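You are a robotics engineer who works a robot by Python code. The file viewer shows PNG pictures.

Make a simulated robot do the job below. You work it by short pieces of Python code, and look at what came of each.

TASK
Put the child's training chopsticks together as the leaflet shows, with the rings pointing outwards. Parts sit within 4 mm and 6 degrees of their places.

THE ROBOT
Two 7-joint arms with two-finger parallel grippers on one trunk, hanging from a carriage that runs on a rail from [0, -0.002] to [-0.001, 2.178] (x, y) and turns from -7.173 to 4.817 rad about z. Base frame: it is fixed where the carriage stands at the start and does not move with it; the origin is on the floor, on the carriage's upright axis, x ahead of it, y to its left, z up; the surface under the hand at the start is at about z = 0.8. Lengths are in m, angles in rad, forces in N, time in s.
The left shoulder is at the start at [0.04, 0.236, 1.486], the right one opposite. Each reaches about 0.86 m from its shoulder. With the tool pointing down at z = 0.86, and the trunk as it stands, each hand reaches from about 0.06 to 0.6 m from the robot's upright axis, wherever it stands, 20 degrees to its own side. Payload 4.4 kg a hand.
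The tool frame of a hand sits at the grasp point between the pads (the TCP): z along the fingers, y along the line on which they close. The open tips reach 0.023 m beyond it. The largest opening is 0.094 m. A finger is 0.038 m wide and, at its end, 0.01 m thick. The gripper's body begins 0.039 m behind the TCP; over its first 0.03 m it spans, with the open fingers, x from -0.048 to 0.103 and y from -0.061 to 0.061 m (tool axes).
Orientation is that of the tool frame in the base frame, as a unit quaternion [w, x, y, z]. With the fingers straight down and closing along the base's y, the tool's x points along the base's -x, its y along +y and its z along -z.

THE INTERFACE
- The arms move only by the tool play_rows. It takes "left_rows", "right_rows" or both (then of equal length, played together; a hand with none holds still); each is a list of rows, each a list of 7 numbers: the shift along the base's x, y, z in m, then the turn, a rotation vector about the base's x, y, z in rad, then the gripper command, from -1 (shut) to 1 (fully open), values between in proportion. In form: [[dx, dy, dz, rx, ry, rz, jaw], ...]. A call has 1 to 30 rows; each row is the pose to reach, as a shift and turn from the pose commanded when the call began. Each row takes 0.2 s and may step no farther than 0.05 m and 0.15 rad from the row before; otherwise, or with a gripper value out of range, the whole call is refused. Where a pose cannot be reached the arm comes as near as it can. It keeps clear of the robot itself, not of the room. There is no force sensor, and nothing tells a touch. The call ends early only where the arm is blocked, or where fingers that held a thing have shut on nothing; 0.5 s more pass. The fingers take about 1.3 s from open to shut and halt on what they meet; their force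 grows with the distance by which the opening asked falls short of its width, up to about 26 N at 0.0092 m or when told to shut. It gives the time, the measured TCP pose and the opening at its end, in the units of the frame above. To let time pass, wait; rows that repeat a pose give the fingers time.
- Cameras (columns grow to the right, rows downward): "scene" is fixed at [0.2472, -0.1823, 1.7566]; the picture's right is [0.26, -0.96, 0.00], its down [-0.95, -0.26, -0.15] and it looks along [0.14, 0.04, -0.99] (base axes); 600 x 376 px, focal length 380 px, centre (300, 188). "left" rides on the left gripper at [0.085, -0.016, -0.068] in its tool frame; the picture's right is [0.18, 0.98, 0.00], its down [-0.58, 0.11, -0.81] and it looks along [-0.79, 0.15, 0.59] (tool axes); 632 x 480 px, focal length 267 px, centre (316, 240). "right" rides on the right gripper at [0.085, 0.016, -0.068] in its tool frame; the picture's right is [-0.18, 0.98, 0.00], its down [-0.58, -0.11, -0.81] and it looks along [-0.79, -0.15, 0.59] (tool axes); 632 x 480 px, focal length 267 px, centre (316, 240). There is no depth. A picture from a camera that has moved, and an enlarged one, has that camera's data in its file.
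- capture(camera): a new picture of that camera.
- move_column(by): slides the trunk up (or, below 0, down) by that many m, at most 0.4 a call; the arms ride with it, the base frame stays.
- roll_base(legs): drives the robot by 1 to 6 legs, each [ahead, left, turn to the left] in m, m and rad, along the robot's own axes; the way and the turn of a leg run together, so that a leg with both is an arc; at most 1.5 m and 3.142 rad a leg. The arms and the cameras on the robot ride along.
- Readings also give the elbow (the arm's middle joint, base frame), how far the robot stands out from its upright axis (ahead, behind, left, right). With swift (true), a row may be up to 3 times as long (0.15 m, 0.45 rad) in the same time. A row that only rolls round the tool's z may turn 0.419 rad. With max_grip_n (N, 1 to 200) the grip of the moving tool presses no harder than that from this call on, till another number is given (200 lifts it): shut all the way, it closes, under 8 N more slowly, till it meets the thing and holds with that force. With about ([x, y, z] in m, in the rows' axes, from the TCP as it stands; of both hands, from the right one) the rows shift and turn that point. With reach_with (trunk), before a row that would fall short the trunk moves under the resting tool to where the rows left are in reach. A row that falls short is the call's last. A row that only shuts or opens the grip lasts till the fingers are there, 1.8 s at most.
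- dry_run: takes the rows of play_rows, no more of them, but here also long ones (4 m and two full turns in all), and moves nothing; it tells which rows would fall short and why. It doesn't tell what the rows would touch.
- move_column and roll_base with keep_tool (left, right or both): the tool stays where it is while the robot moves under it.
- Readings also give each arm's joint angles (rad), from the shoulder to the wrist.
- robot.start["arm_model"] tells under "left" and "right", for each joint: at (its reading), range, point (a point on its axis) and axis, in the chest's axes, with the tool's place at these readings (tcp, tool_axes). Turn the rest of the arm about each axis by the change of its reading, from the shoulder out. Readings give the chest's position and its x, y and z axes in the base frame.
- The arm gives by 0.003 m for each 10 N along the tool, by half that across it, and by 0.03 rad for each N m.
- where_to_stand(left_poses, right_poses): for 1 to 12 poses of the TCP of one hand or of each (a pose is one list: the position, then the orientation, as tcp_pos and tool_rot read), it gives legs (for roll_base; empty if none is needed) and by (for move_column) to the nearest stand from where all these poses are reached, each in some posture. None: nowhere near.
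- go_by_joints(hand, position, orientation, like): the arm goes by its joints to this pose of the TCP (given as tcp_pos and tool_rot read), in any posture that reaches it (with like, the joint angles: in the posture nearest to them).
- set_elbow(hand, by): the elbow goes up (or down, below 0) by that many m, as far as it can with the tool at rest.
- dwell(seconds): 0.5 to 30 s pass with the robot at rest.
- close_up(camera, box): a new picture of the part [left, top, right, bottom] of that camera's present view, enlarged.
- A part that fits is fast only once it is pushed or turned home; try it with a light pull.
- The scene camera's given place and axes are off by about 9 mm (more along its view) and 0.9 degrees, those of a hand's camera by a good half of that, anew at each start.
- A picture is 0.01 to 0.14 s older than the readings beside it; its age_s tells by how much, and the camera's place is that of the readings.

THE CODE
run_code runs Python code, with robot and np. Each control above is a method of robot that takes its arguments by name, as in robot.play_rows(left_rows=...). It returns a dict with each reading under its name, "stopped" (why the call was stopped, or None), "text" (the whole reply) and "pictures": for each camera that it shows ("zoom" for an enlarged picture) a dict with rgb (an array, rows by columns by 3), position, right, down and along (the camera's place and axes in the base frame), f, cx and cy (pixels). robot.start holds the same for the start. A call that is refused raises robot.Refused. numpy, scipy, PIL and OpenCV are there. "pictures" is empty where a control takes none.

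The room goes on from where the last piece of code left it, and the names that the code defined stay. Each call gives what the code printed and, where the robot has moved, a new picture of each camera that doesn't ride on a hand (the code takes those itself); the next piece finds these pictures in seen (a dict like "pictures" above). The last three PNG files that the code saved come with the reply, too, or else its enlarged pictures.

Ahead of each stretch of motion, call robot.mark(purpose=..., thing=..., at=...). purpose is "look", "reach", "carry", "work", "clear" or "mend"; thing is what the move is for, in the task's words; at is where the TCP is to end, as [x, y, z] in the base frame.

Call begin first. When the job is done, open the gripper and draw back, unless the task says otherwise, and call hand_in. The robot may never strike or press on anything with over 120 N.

Request:
begin()

```text
The code runs in /workdir/runs/start0.
time: 0.0
left_tcp_pos: [0.4858, 0.0591, 1.0966]
left_tool_rot: [0.0, 0.0, 1.0, 0.0]
left_opening: 0.0941
left_joint angles: [0.358, -0.145, -0.346, 1.616, -0.009, -2.0, 0.37]
left_elbow: [0.1983, 0.1705, 1.15]
right_tcp_pos: [0.3427, -0.2899, 1.0855]
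right_tool_rot: [0.0, 0.0, 1.0, 0.0]
right_opening: 0.094
right_joint angles: [-0.073, 0.386, -0.089, 2.154, 0.417, -2.004, 0.309]
right_elbow: [0.0438, -0.3705, 1.1366]
trunk travel left (down, up): [-0.623, 0.147]
robot x, y, heading: [-0.0012, -0.0008, -0.001]
stands out: [0.536, 0.094, 0.299, 0.443]
chest position: [-0.0001, 0.0008, 1.4874]
chest axes: [[1.0, 0.0, 0.0], [0.0, 1.0, 0.0], [0.0, 0.0, 1.0]]
at 0 s; pictures: scene
```

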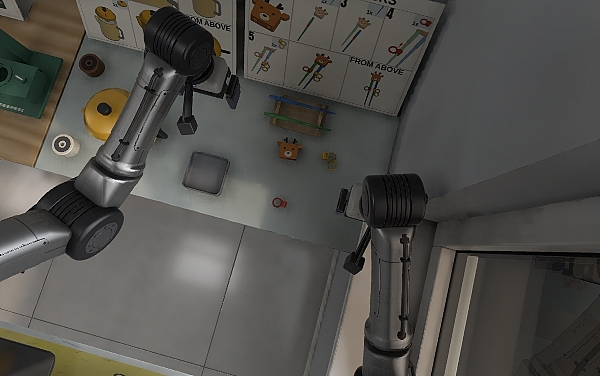

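```python
from PIL import Image
import cv2
def save(p,name):
    Image.fromarray(p['rgb']).save(name)
print(robot.start.keys())
print(robot.start['arm_model'])
z=robot.close_up(camera='scene',box=[235,0,450,125]); save(z['pictures']['zoom'],'a.png'); print(z['text'], z['pictures']['zoom']['rgb'].shape)
z=robot.close_up(camera='scene',box=[240,80,370,220]); save(z['pictures']['zoom'],'b.png')
```

```text
dict_keys(['stopped', 'text', 'time', 'left_tcp_pos', 'left_tool_rot', 'left_opening', 'left_joint angles', 'left_elbow', 'right_tcp_pos', 'right_tool_rot', 'right_opening', 'right_joint angles', 'right_elbow', 'trunk travel left (down, up)', 'robot x, y, heading', 'stands out', 'chest position', 'chest axes', 'pictures', 'arm_model'])
{'left': {'at': [0.35814, -0.14434, -0.34627, 1.61617, -0.00855, -2.00102, 0.37036], 'range': [[-1.15192, 2.96706], [-0.40143, 2.56563], [-2.56563, 2.56563], [0.03491, 2.51327], [-2.86234, 2.86234], [-2.00713, 2.00713], [-3.00197, 3.00197]], 'point': [[0.04, 0.1614, 0.0], [0.04, 0.2344, 0.0], [0.079, 0.2182, -0.1041], [0.1969, 0.17, -0.3353], [0.2972, 0.1308, -0.3203], [0.4847, 0.058, -0.228], [0.4847, 0.0579, -0.283]], 'axis': [[0.0, -1.0, 0.0], [0.9366, 0.0, 0.3505], [-0.3468, 0.1438, 0.9268], [-0.3652, -0.9309, 0.0078], [-0.8472, 0.3289, -0.4171], [-0.3619, -0.9322, 0.0001], [0.0, 0.0001, 1.0]], 'slides': [False, False, False, False, False, False, False], 'tcp': [0.4847, 0.0579, -0.39], 'tool_axes': [[-1.0, 0.0, 0.0], [0.0, 1.0, -0.0001], [0.0, -0.0001, -1.0]]}, 'right': {'at': [-0.07295, 0.38642, -0.08936, 2.15374, 0.41748, -2.00434, 0.30945], 'range': [[-1.15192, 2.96706], [-0.40143, 2.56563], [-2.56563, 2.56563], [0.03491, 2.51327], [-2.86234, 2.86234], [-2.00713, 2.00713], [-3.00197, 3.00197]], 'point': [[0.04, -0.1614, 0.0], [0.04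, -0.2343, 0.0], [0.0324, -0.2767, -0.1038], [0.0457, -0.3729, -0.3493], [0.151, -0.3525, -0.3315], [0.3424, -0.2913, -0.2385], [0.3424, -0.2913, -0.2935]], 'axis': [[0.0, -1.0, 0.0], [-0.9973, 0.0, 0.0729], [-0.0675, -0.3768, -0.9238], [0.1163, -0.9226, 0.3678], [0.8644, 0.2764, 0.42], [0.3046, -0.9525, -0.0001], [-0.0002, 0.0, -1.0]], 'slides': [False, False, False, False, False, False, False], 'tcp': [0.3423, -0.2913, -0.4005], 'tool_axes': [[-1.0, 0.0, 0.0002], [0.0, 1.0, 0.0], [-0.0002, 0.0, -1.0]]}}
2.79 times; it has an f, cx and cy of its own (376, 600, 3)
at 0 s; pictures: a.png, b.png
```

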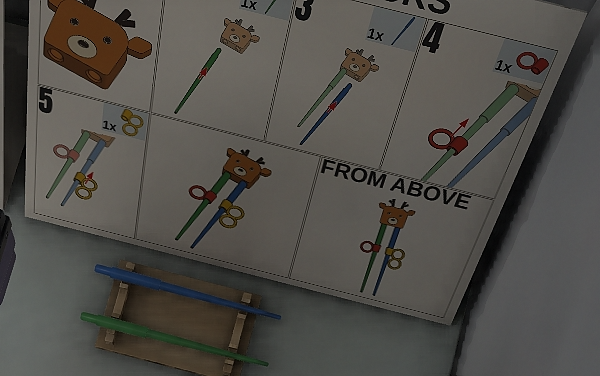

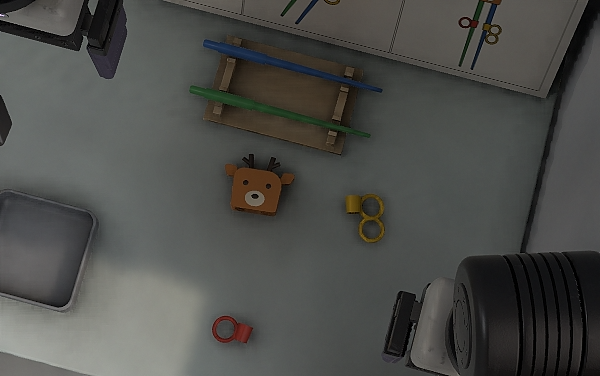

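```python
def zoom(cam,box,name=None,gain=1.0):
    z=robot.close_up(camera=cam,box=box)['pictures']['zoom']
    if name:
        im=np.clip(z['rgb'].astype(float)*gain,0,255).astype(np.uint8)
        Image.fromarray(im).resize((im.shape[1]*2,im.shape[0]*2),Image.LANCZOS).save(name)
    return z
zoom('scene',[240,0,340,63],'a.png',1.8);zoom('scene',[335,0,440,66],'b.png',1.8);zoom('scene',[240,30,340,93],'c.png',1.8);
```

```text
at 0 s; pictures: a.png, b.png, c.png
```

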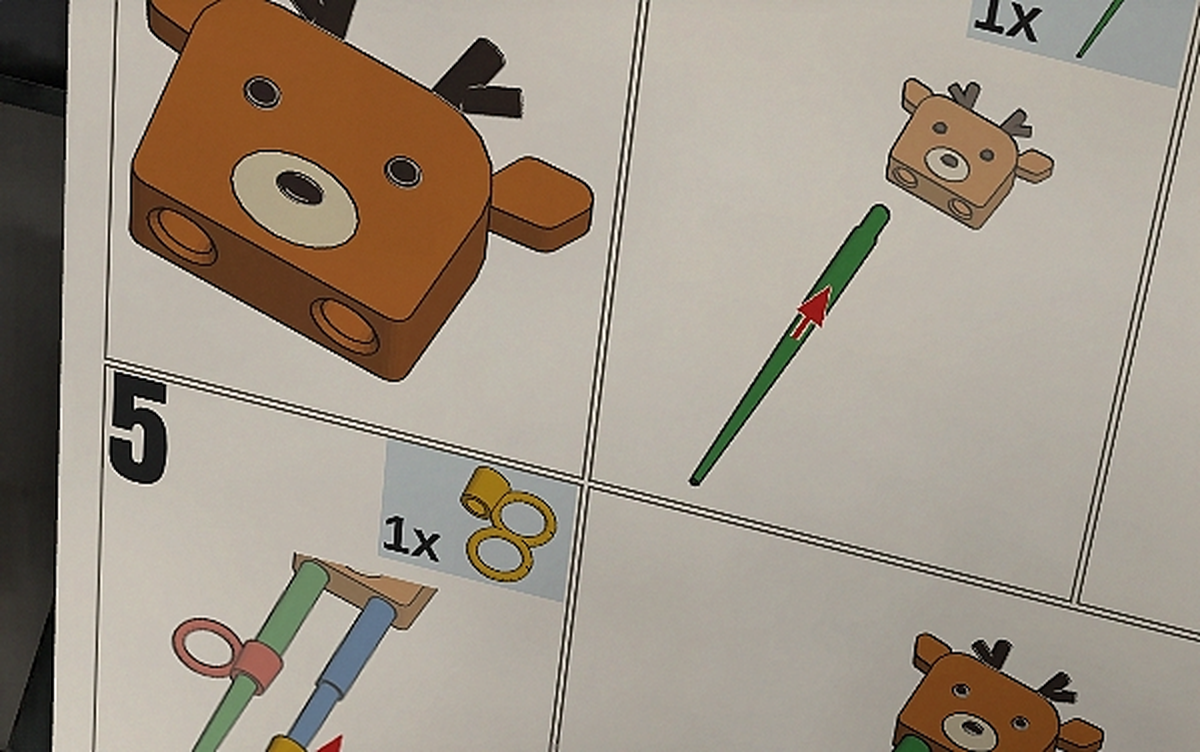

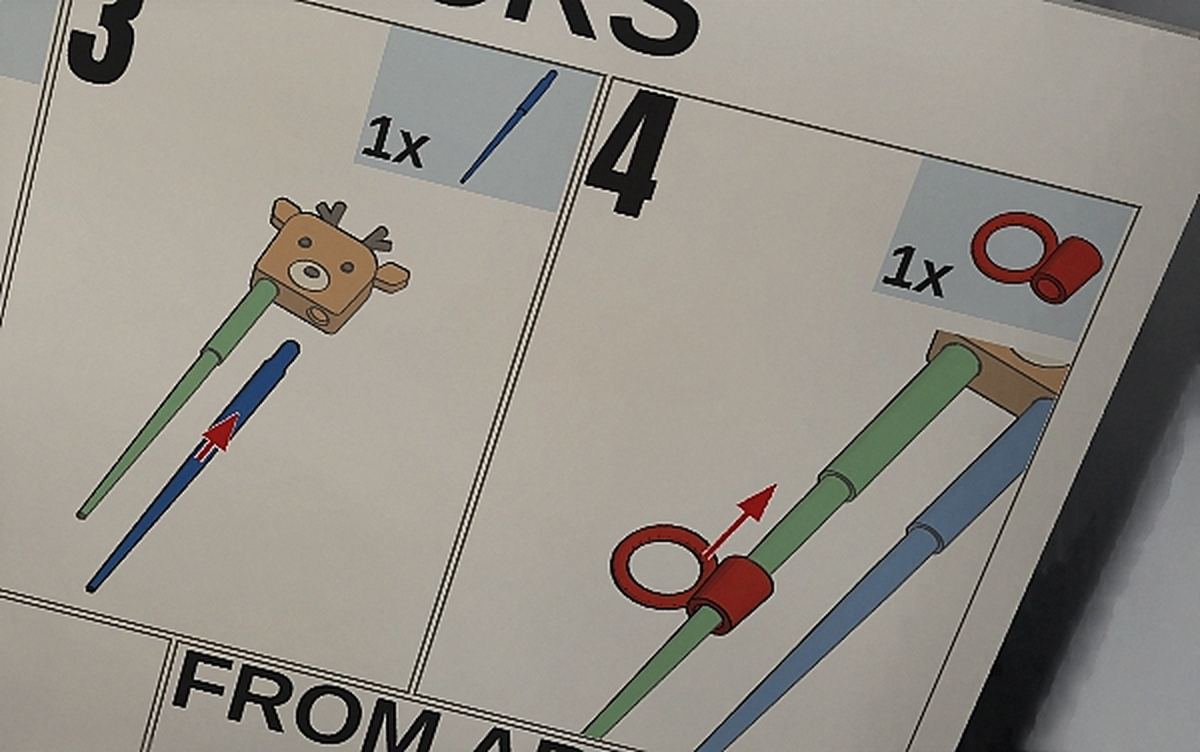

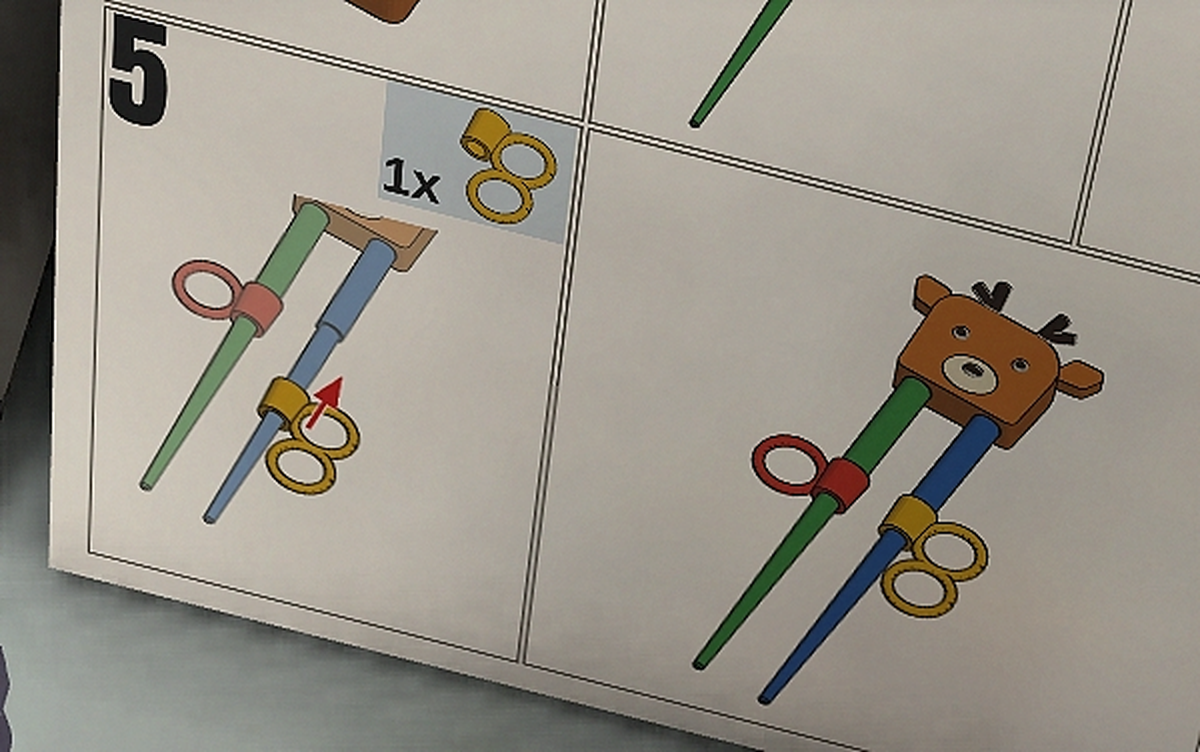

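```python
zoom('scene',[325,52,425,115],'a.png',1.8)
L=robot.capture(camera='left')['pictures']['left'];save(L,'b.png')
R=robot.capture(camera='right')['pictures']['right'];save(R,'c.png')
for p in (L,R): print({k:v for k,v in p.items() if k!='rgb'})
```

```text
{'position': array([0.3999, 0.0446, 1.1656]), 'right': array([-1.843e-01,  9.829e-01,  1.000e-04]), 'down': array([0.5811, 0.109 , 0.8066]), 'along': array([ 0.7927,  0.1487, -0.5912]), 'f': 266.6, 'cx': 316.0, 'cy': 240.0, 'age_s': 0.081}
{'position': array([ 0.2559, -0.2739,  1.1567]), 'right': array([ 1.836e-01,  9.830e-01, -8.000e-04]), 'down': array([ 0.5814, -0.1079,  0.8064]), 'along': array([ 0.7926, -0.1485, -0.5914]), 'f': 266.6, 'cx': 316.0, 'cy': 240.0, 'age_s': 0.097}
at 0 s; pictures: a.png, b.png, c.png
```

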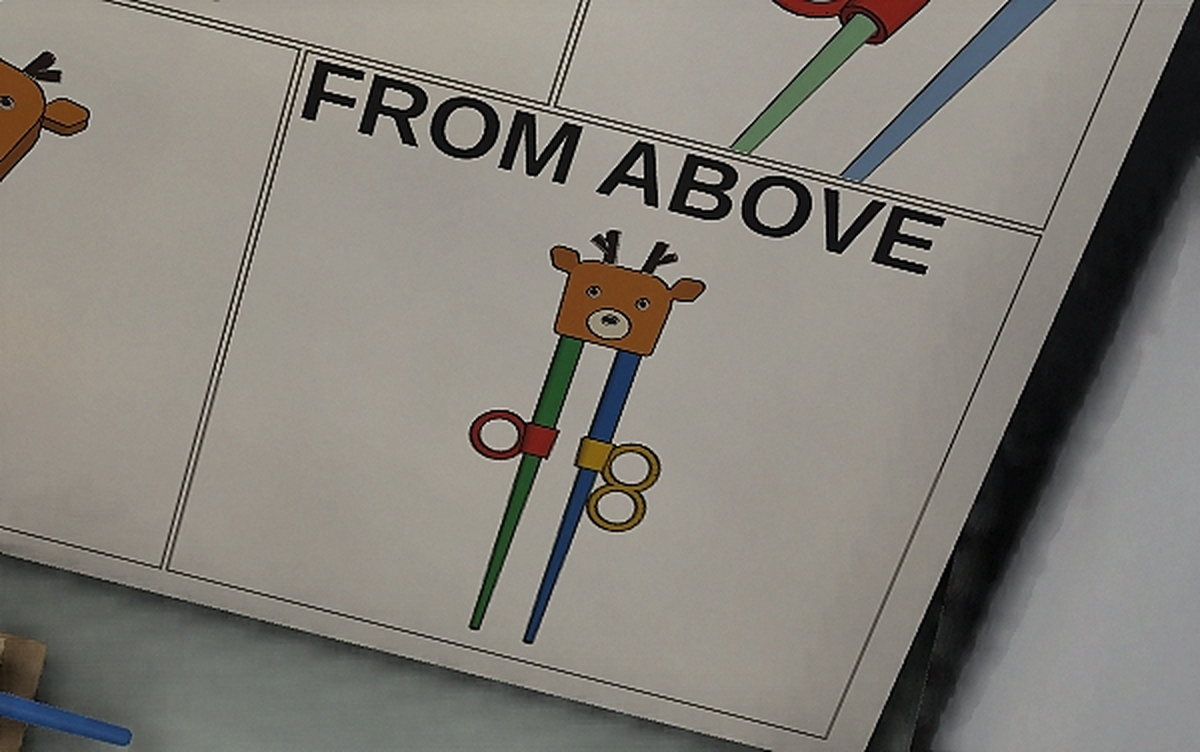

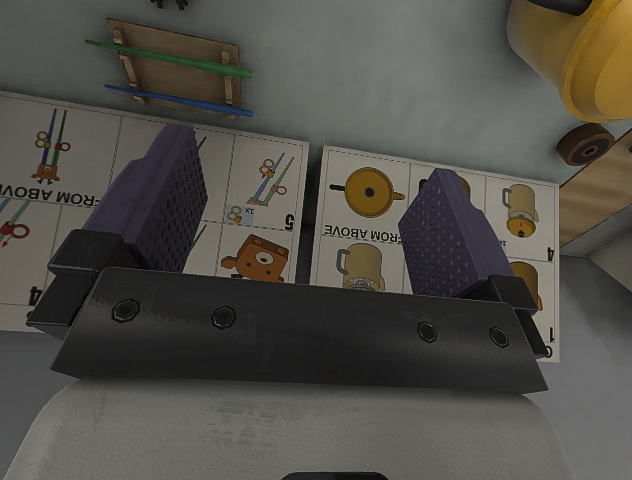

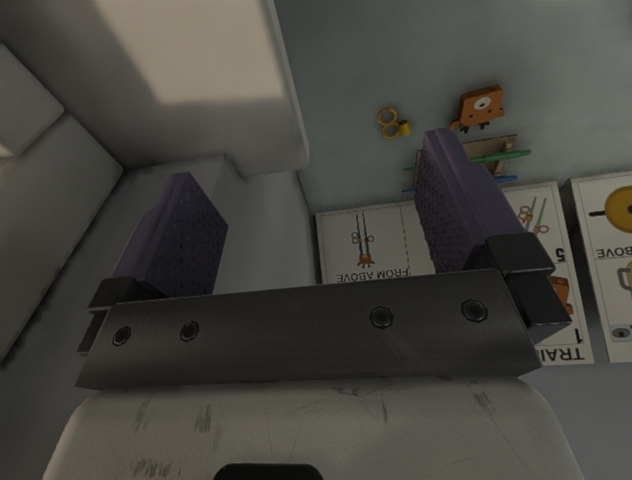

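```python
ZS1=zoom('scene',[255,85,355,148],'a.png',1.8);ZS2=zoom('scene',[260,125,360,188],'b.png',1.8);ZS3=zoom('scene',[240,170,340,233],'c.png',1.6);
for p in (ZS1,ZS2,ZS3): print({k:v for k,v in p.items() if k!='rgb'},p['rgb'].shape)
```

```text
{'position': array([ 0.2472, -0.1823,  1.7566]), 'right': array([ 0.2636, -0.9646,  0.    ]), 'down': array([-0.9539, -0.2607, -0.1486]), 'along': array([ 0.1434,  0.0392, -0.9889]), 'f': 2268.8, 'cx': 270.2, 'cy': 614.7, 'age_s': 0.096} (376, 600, 3)
{'position': array([ 0.2472, -0.1823,  1.7566]), 'right': array([ 0.2636, -0.9646,  0.    ]), 'down': array([-0.9539, -0.2607, -0.1486]), 'along': array([ 0.1434,  0.0392, -0.9889]), 'f': 2268.8, 'cx': 240.3, 'cy': 376.0, 'age_s': 0.096} (376, 600, 3)
{'position': array([ 0.2472, -0.1823,  1.7566]), 'right': array([ 0.2636, -0.9646,  0.    ]), 'down': array([-0.9539, -0.2607, -0.1486]), 'along': array([ 0.1434,  0.0392, -0.9889]), 'f': 2268.8, 'cx': 359.7, 'cy': 107.4, 'age_s': 0.096} (376, 600, 3)
at 0 s; pictures: a.png, b.png, c.png
```

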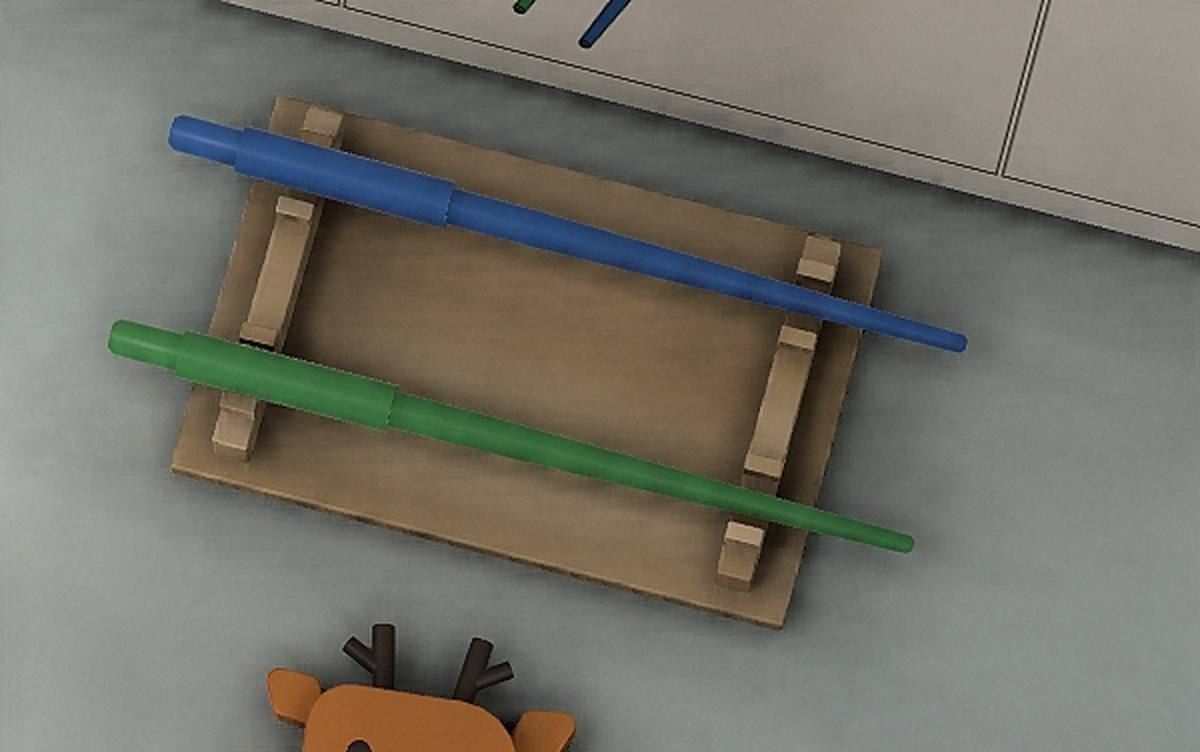

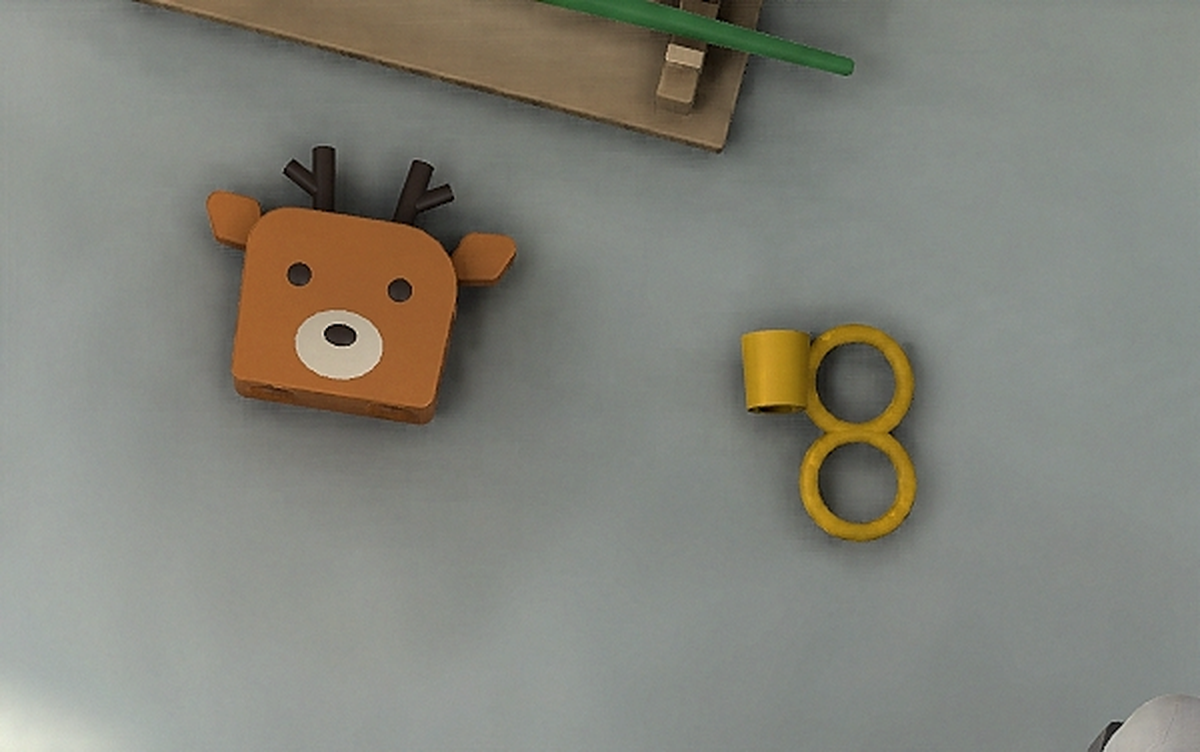

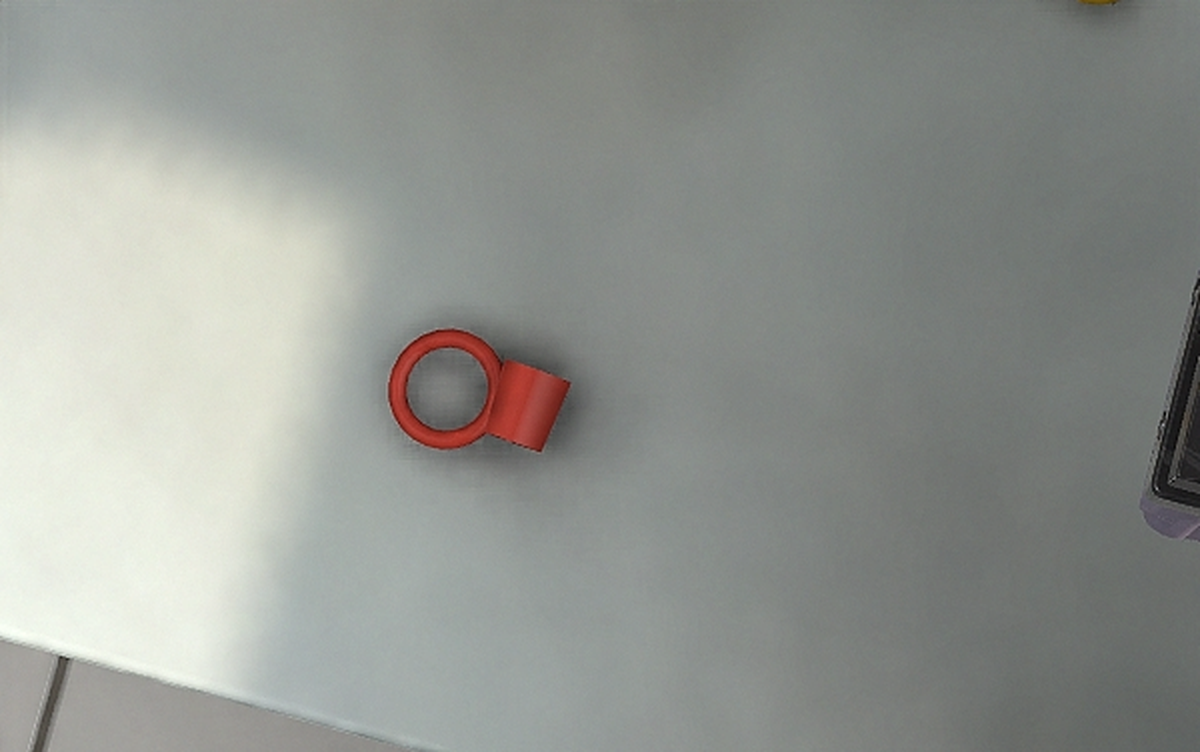

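```python
ZL1=zoom('left',[70,0,270,152],'a.png',1.8);ZR1=zoom('right',[365,70,535,199],'b.png',2.0);ZR2=zoom('right',[345,85,450,165],'c.png',2.0)
for p in (ZL1,ZR1,ZR2): print({k:v for k,v in p.items() if k!='rgb'},p['rgb'].shape)
```

```text
{'position': array([0.3999, 0.0446, 1.1656]), 'right': array([-1.843e-01,  9.829e-01,  1.000e-04]), 'down': array([0.5811, 0.109 , 0.8066]), 'along': array([ 0.7927,  0.1487, -0.5912]), 'f': 842.0, 'cx': 777.1, 'cy': 757.9, 'age_s': 0.081} (480, 632, 3)
{'position': array([ 0.2559, -0.2739,  1.1567]), 'right': array([ 1.836e-01,  9.830e-01, -8.000e-04]), 'down': array([ 0.5814, -0.1079,  0.8064]), 'along': array([ 0.7926, -0.1485, -0.5914]), 'f': 991.3, 'cx': -182.2, 'cy': 632.2, 'age_s': 0.097} (480, 632, 3)
{'position': array([ 0.2559, -0.2739,  1.1567]), 'right': array([ 1.836e-01,  9.830e-01, -8.000e-04]), 'down': array([ 0.5814, -0.1079,  0.8064]), 'along': array([ 0.7926, -0.1485, -0.5914]), 'f': 1599.8, 'cx': -173.0, 'cy': 930.0, 'age_s': 0.097} (480, 632, 3)
at 0 s; pictures: a.png, b.png, c.png
```

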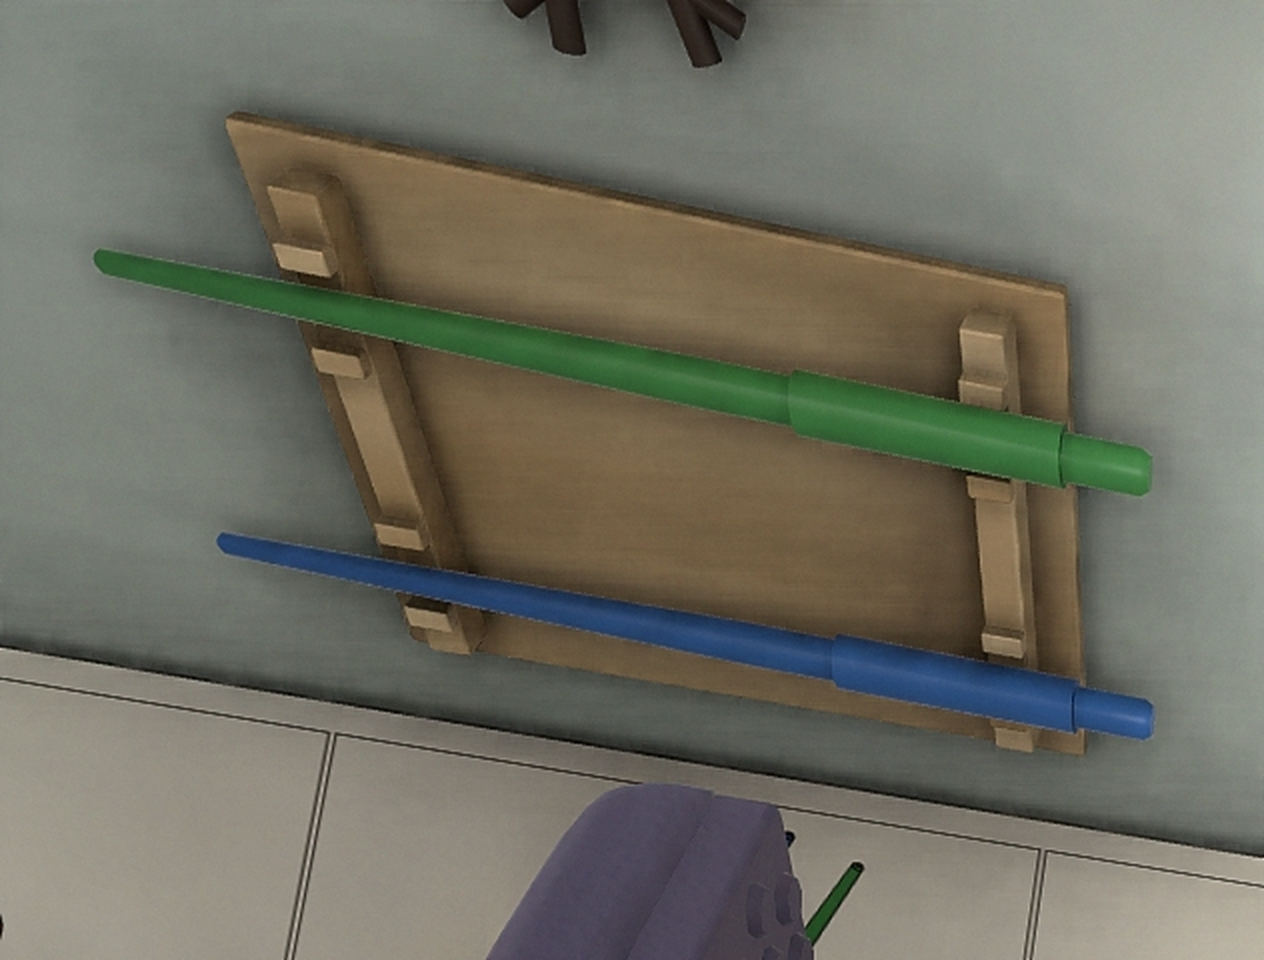

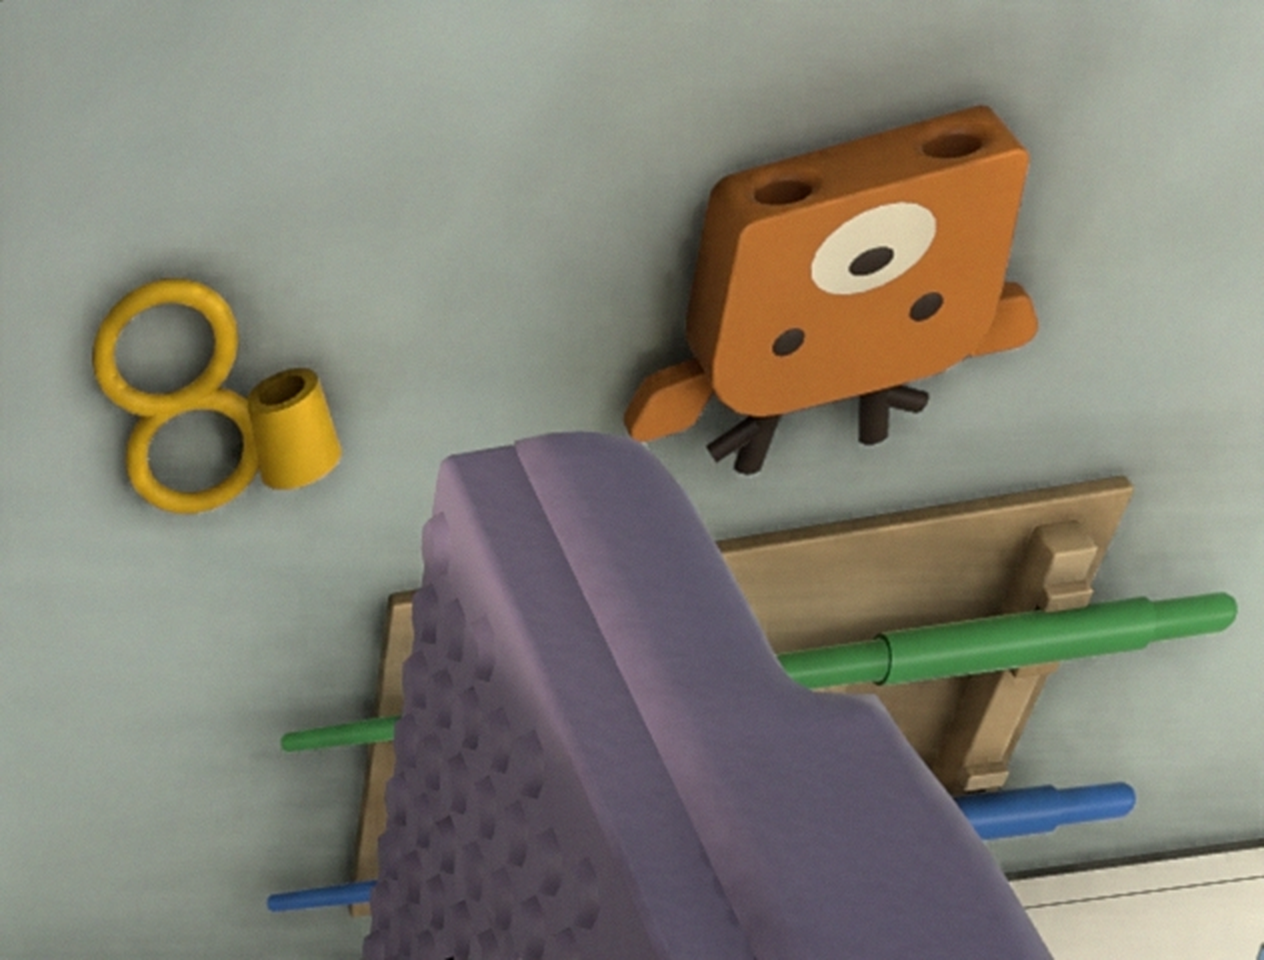

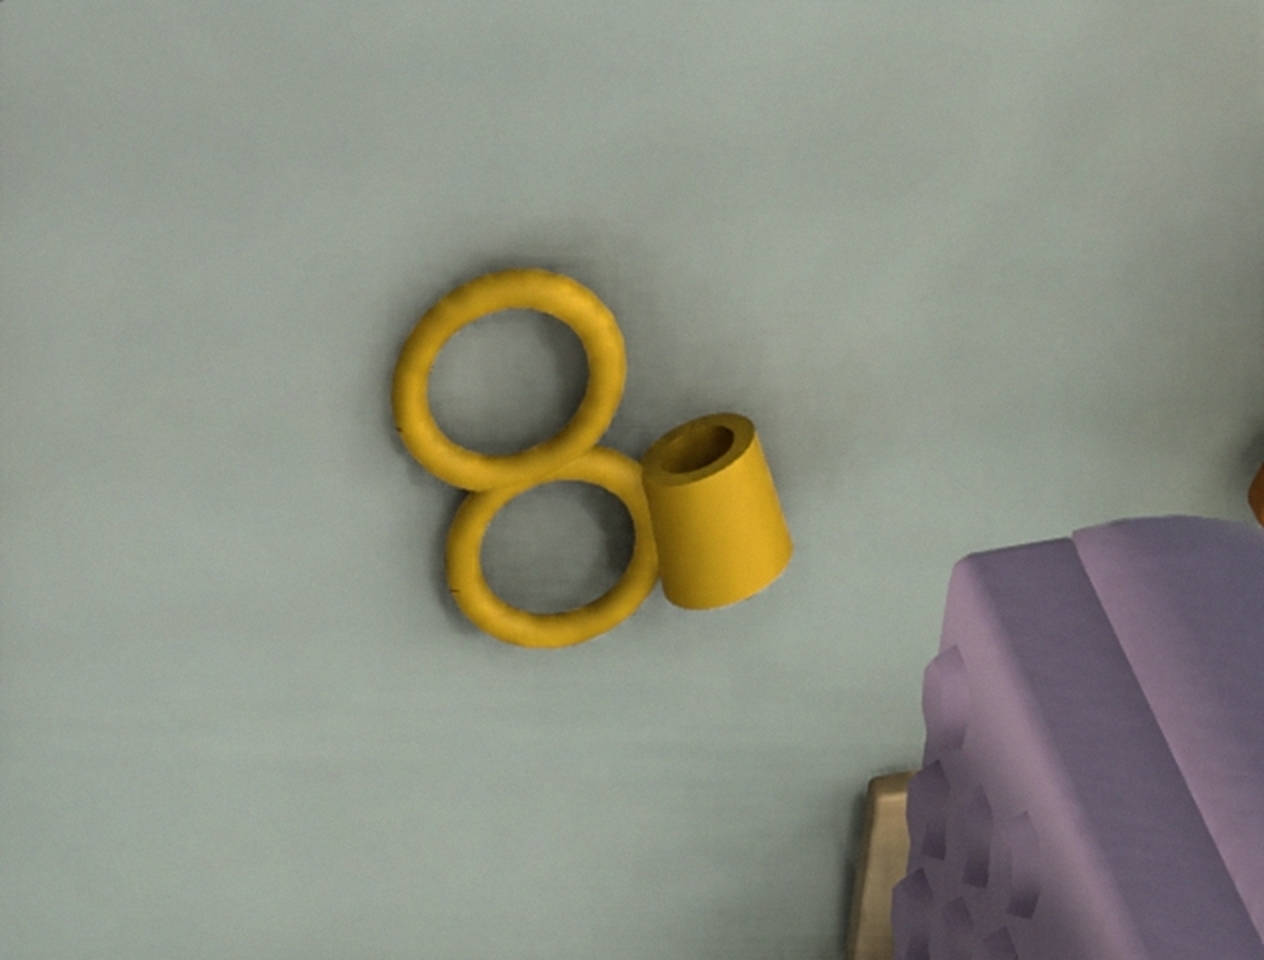

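```python
np.set_printoptions(precision=4,suppress=True,linewidth=160)
from scipy.spatial.transform import Rotation as Rot
from scipy.optimize import least_squares
def ray(p,uv,s=2):
    u,v=uv[0]/s,uv[1]/s
    d=np.array(p['along'])+np.array(p['right'])*(u-p['cx'])/p['f']+np.array(p['down'])*(v-p['cy'])/p['f']
    return np.array(p['position']),d/np.linalg.norm(d)
def onz(p,uv,z,s=2):
    o,d=ray(p,uv,s); return o+d*(z-o[2])/d[2]
def tri(obs):
    A=np.zeros((3,3));b=np.zeros(3);rs=[]
    for p,uv in obs:
        o,d=ray(p,uv);M=np.eye(3)-np.outer(d,d);A+=M;b+=M@o;rs.append((o,M))
    x=np.linalg.solve(A,b)
    return x,np.array([np.linalg.norm(M@(x-o)) for o,M in rs])
def proj(p,X,s=2):
    d=np.array(X)-p['position'];z=d@p['along']
    return np.stack([p['cx']+p['f']*(d@p['right'])/z,p['cy']+p['f']*(d@p['down'])/z],-1)*s
O={'gtip':[(ZS1,(913,545)),(ZL1,(97,261)),(ZR1,(284,742))],
'gend':[(ZS1,(110,337)),(ZL1,(1150,473)),(ZR1,(1232,609))],
'btip':[(ZS1,(966,344)),(ZL1,(219,543)),(ZR1,(270,903))],
'bend':[(ZS1,(170,132)),(ZL1,(1152,720)),(ZR1,(1131,798))],
'gstep':[(ZS1,(394,407)),(ZL1,(793,401)),(ZR1,(884,658))],
'bstep':[(ZS1,(450,205)),(ZL1,(836,661))],
'gsh':[(ZS1,(179,354)),(ZL1,(1063,456)),(ZR1,(1147,622))],
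'rackNL':[(ZS1,(172,466)),(ZL1,(1066,295)),(ZR1,(1132,487))],
'rackNR':[(ZS1,(783,624)),(ZL1,(227,120)),(ZR1,(390,602))],
'rackFL':[(ZS1,(278,97)),(ZL1,(1085,754))],
'nose':[(ZS2,(340,335)),(ZR1,(871,261))],
'eyeL':[(ZS2,(299,274)),(ZR1,(926,306))],
'eyeR':[(ZS2,(400,290)),(ZR1,(788,342))],
'antL':[(ZS2,(324,147)),(ZR1,(873,440)),(ZL1,(707,64))],
'antR':[(ZS2,(424,162)),(ZR1,(747,470)),(ZL1,(570,52))],
'y1':[(ZS2,(858,382)),(ZR2,(557,547))],
'y2':[(ZS2,(858,482)),(ZR2,(508,382))],
'yhole':[(ZS2,(776,409)),(ZR2,(698,450))],
'holeL':[(ZS2,(274,393)),(ZR1,(952,146))],
'holeR':[(ZS2,(393,411)),(ZR1,(783,192))],
}
P={}
for k,o in O.items():
    P[k],e=tri(o);print(k,P[k],e)
print('red',onz(ZS3,(447,389),0.805),onz(ZS3,(538,370),0.807),onz(ZS3,(514,443),0.807))
```

```text
gtip [ 0.5511 -0.1856  0.8152] [0.0038 0.0013 0.0033]
gend [ 0.5498 -0.005   0.818 ] [0.0033 0.002  0.0017]
btip [ 0.5977 -0.1852  0.8159] [0.004  0.0017 0.0035]
bend [ 0.5978 -0.005   0.8189] [0.0036 0.0023 0.0022]
gstep [ 0.5502 -0.0689  0.8177] [0.0028 0.0015 0.0018]
bstep [ 0.5941 -0.067   0.8246] [0.0021 0.0021]
gsh [ 0.5496 -0.0207  0.8186] [0.0031 0.0019 0.0017]
rackNL [ 0.5307 -0.0228  0.7995] [0.003  0.0014 0.002 ]
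rackNR [ 0.531  -0.1629  0.8001] [0.0038 0.0012 0.0031]
rackFL [ 0.6141 -0.0216  0.809 ] [0.0025 0.0025]
nose [ 0.4649 -0.0938  0.8124] [0.0025 0.0025]
eyeL [ 0.4755 -0.0817  0.8121] [0.0024 0.0024]
eyeR [ 0.4778 -0.1038  0.8124] [0.0026 0.0026]
antL [ 0.5068 -0.0787  0.8046] [0.0032 0.0024 0.001 ]
antR [ 0.5092 -0.1006  0.8046] [0.0032 0.0024 0.0011]
y1 [ 0.4861 -0.2046  0.8034] [0.0034 0.0034]
y2 [ 0.4656 -0.2104  0.8006] [0.0036 0.0036]
yhole [ 0.4758 -0.1891  0.8041] [0.0036 0.0036]
holeL [ 0.4506 -0.0829  0.8055] [0.0025 0.0025]
holeR [ 0.4534 -0.1087  0.8055] [0.0026 0.0026]
red [ 0.3342 -0.099   0.805 ] [ 0.343  -0.1165  0.807 ] [ 0.3268 -0.1158  0.807 ]
at 0 s; pictures: none, as the robot has not moved
```

```python
ZF=zoom('scene',[325,52,425,115])
cs=[(304,49),(1041,234),(826,738),(167,568)]
rs=[ray(ZF,c) for c in cs]
def f(t):
    t=np.r_[t,1.0]
    X=[o+d*tt for (o,d),tt in zip(rs,t)]
    return X[0]+X[2]-X[1]-X[3]
t=np.r_[least_squares(f,[1,1,1]).x,1];X=[o+d*tt for (o,d),tt in zip(rs,t)]
print(np.array(X));a=X[1]-X[0];b=X[3]-X[0];print(np.linalg.norm(a),np.linalg.norm(b),a@b/np.linalg.norm(a)/np.linalg.norm(b))
W,H=np.linalg.norm(a)*8000,np.linalg.norm(b)*8000
im=cv2.resize(np.clip(ZF['rgb']*1.8,0,255).astype(np.uint8),None,fx=2,fy=2,interpolation=cv2.INTER_CUBIC)
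M=cv2.getPerspectiveTransform(np.float32(cs),np.float32([[0,0],[W,0],[W,H],[0,H]]))
Image.fromarray(cv2.warpPerspective(im,M,(int(W),int(H)),flags=cv2.INTER_CUBIC)).save('a.png')
FL=zoom('left',[360,150,560,302],'b.png',2.2);FR=zoom('right',[70,160,270,312],'c.png',2.2)
```

```text
[[ 0.6897 -0.1803  0.9421]
 [ 0.689  -0.3244  0.9443]
 [ 0.6266 -0.3248  0.8339]
 [ 0.6272 -0.1808  0.8316]]
0.14408411491890752 0.12686285341388504 -0.007728398570313954
at 0 s; pictures: a.png, b.png, c.png
```

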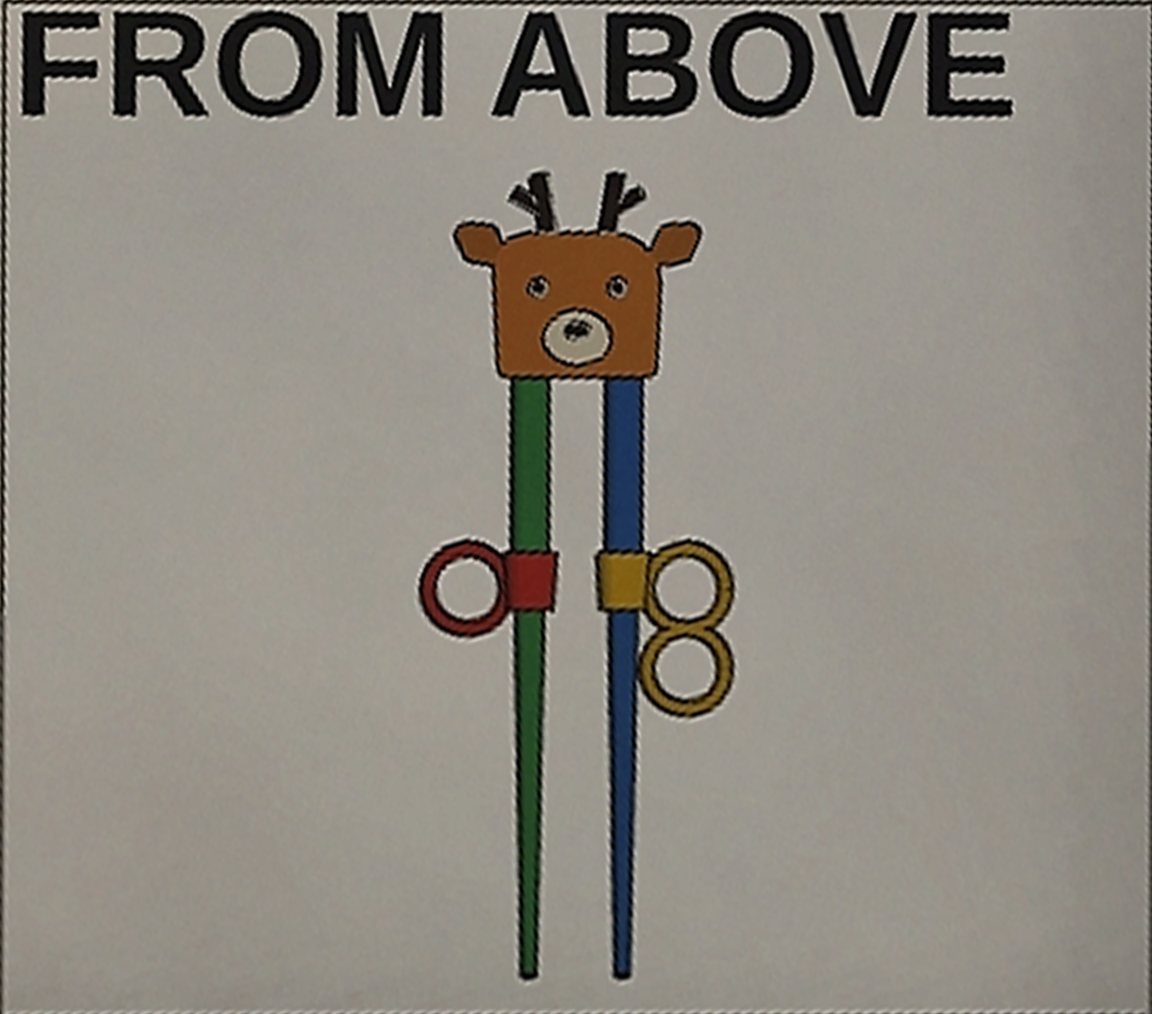

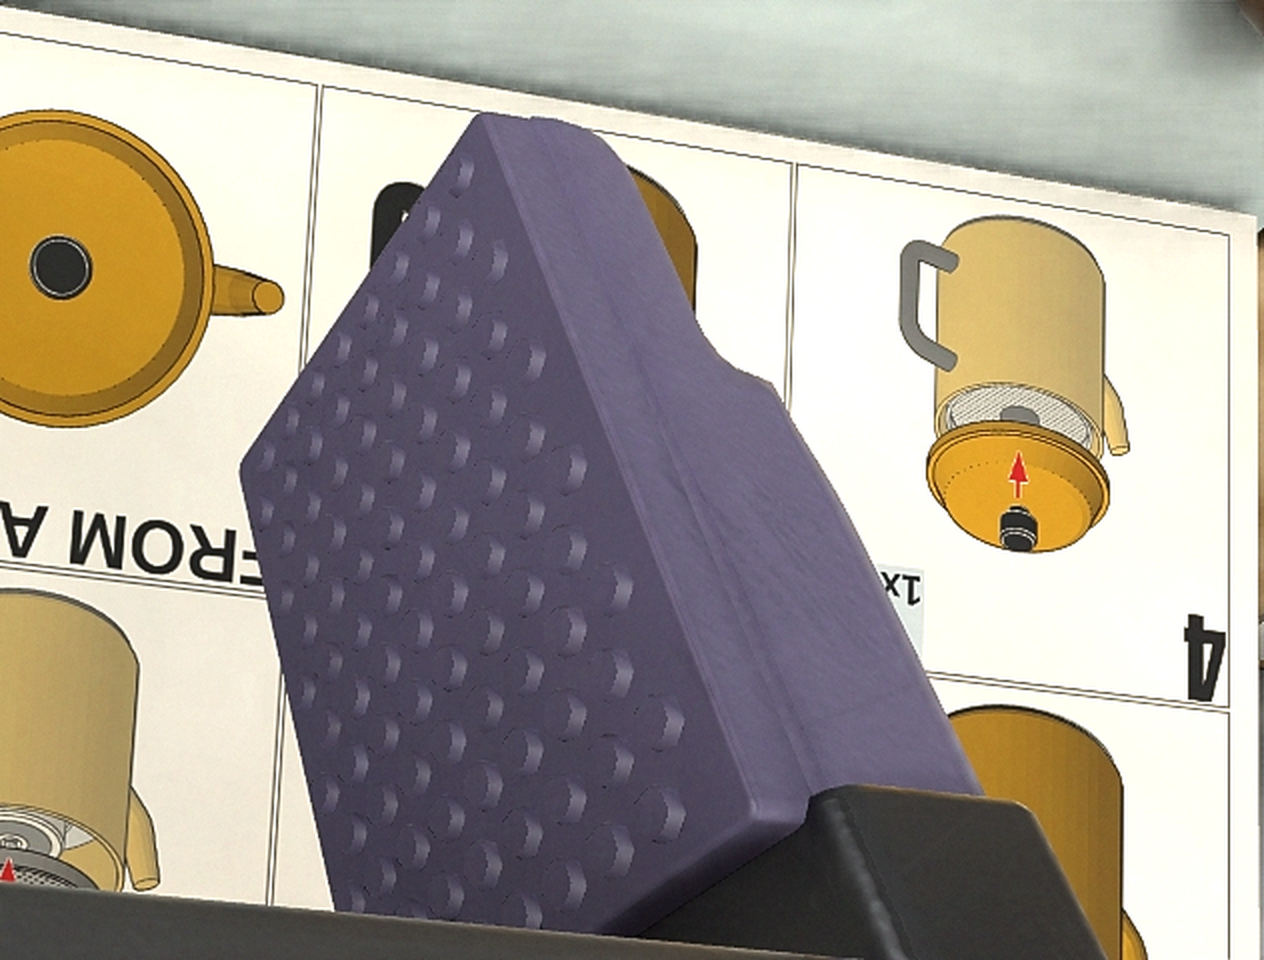

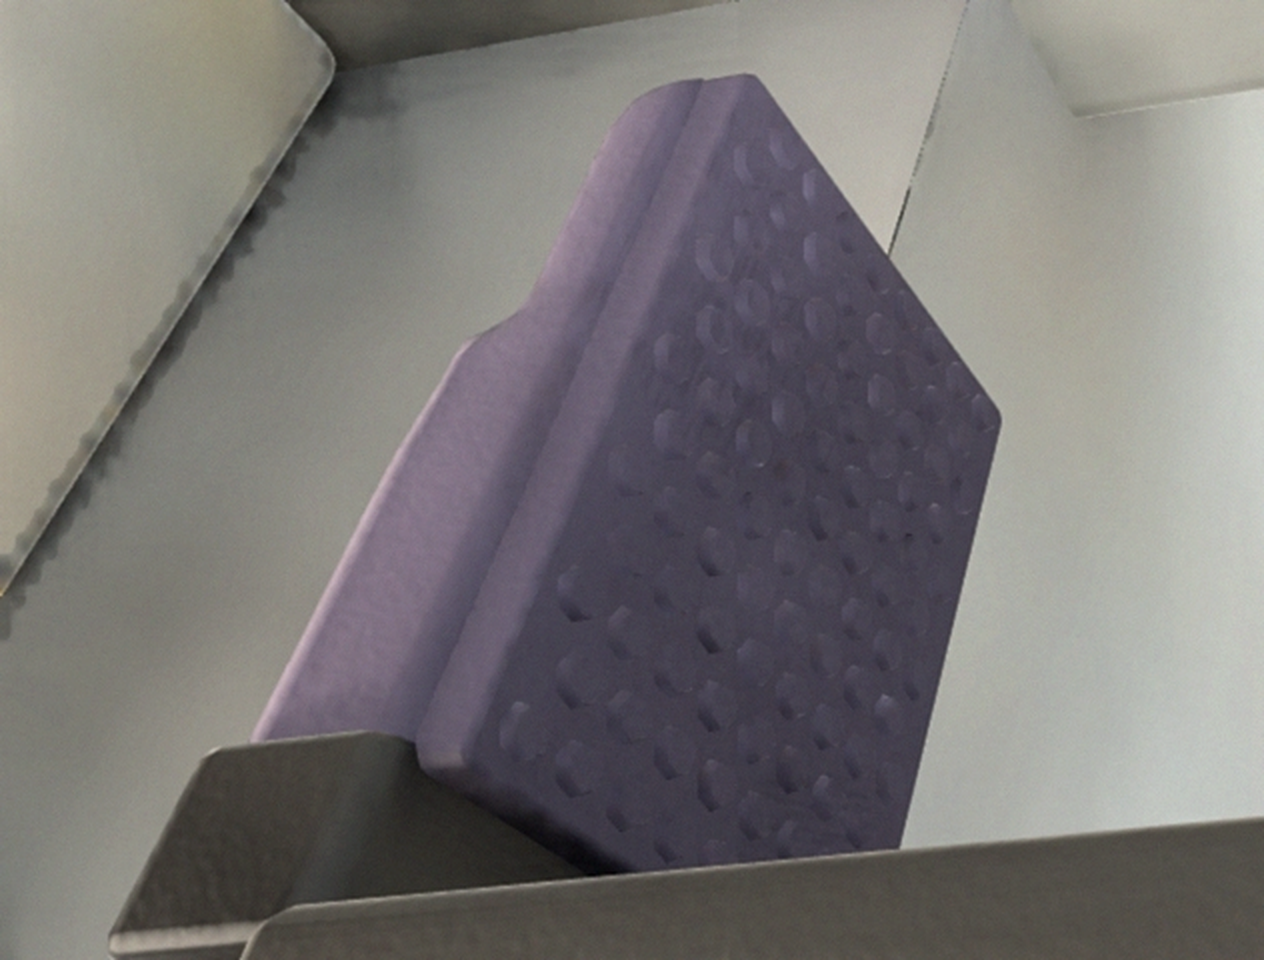

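```python
def Rq(q): return Rot.from_quat([q[1],q[2],q[3],q[0]]).as_matrix()
def qR(R):
    q=Rot.from_matrix(R).as_quat(); return [float(q[3]),float(q[0]),float(q[1]),float(q[2])]
S0=robot.start
def totool(p,pos,R):
    q=dict(p);q['position']=R.T@(p['position']-np.array(pos))
    for k in('right','down','along'):q[k]=R.T@p[k]
    return q
def onplane(p,uv,n,c,s=2):
    o,d=ray(p,uv,s);n=np.array(n,float);return o+d*(c-o@n)/(d@n)
print(S0['left_tcp_pos'],S0['left_tool_rot'],S0['right_tcp_pos'],S0['right_tool_rot'])
tl=totool(FL,S0['left_tcp_pos'],Rq(S0['left_tool_rot']));tr=totool(FR,S0['right_tcp_pos'],Rq(S0['right_tool_rot']))
print(tl['position'],tr['position'],tl['along'],tr['along'])
for uv in[(482,112),(240,468),(755,830),(335,908)]:print(onplane(tl,uv,[0,1,0],0.0475))
for uv in[(752,72),(1002,418),(462,778),(900,848)]:print(onplane(tr,uv,[0,1,0],-0.0475))
for uv in[(535,118),(625,165),(700,335),(772,385),(980,790)]:print('x',onplane(tl,uv,[1,0,0],0.018))
c=robot.capture(camera='right');print(c.keys(),c['text'])
zoom('scene',[310,150,450,290],'a.png',1.8);zoom('scene',[130,0,270,150],'b.png',1.8);zoom('scene',[300,0,600,376],'c.png',1.8);
```

```text
[0.4858, 0.0591, 1.0966] [0.0, 0.0, 1.0, 0.0] [0.3427, -0.2899, 1.0855] [0.0, 0.0, 1.0, 0.0]
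[ 0.0859 -0.0145 -0.069 ] [ 0.0868  0.016  -0.0712] [-0.7927  0.1487  0.5912] [-0.7926 -0.1485  0.5914]
[0.025  0.0475 0.0203]
[-0.012   0.0475  0.0202]
[ 0.0238  0.0475 -0.0314]
[-0.0131  0.0475 -0.0187]
[ 0.0269 -0.0475  0.0149]
[-0.0091 -0.0475  0.0152]
[ 0.0261 -0.0475 -0.0348]
[-0.0097 -0.0475 -0.0221]
x [0.018  0.059  0.0309]
x [0.018 0.065 0.027]
x [0.018  0.0645 0.0099]
x [0.018  0.0683 0.006 ]
x [ 0.018   0.0688 -0.024 ]
dict_keys(['stopped', 'text', 'taken', 'pictures']) taken
at 0 s; pictures: a.png, b.png, c.png
```

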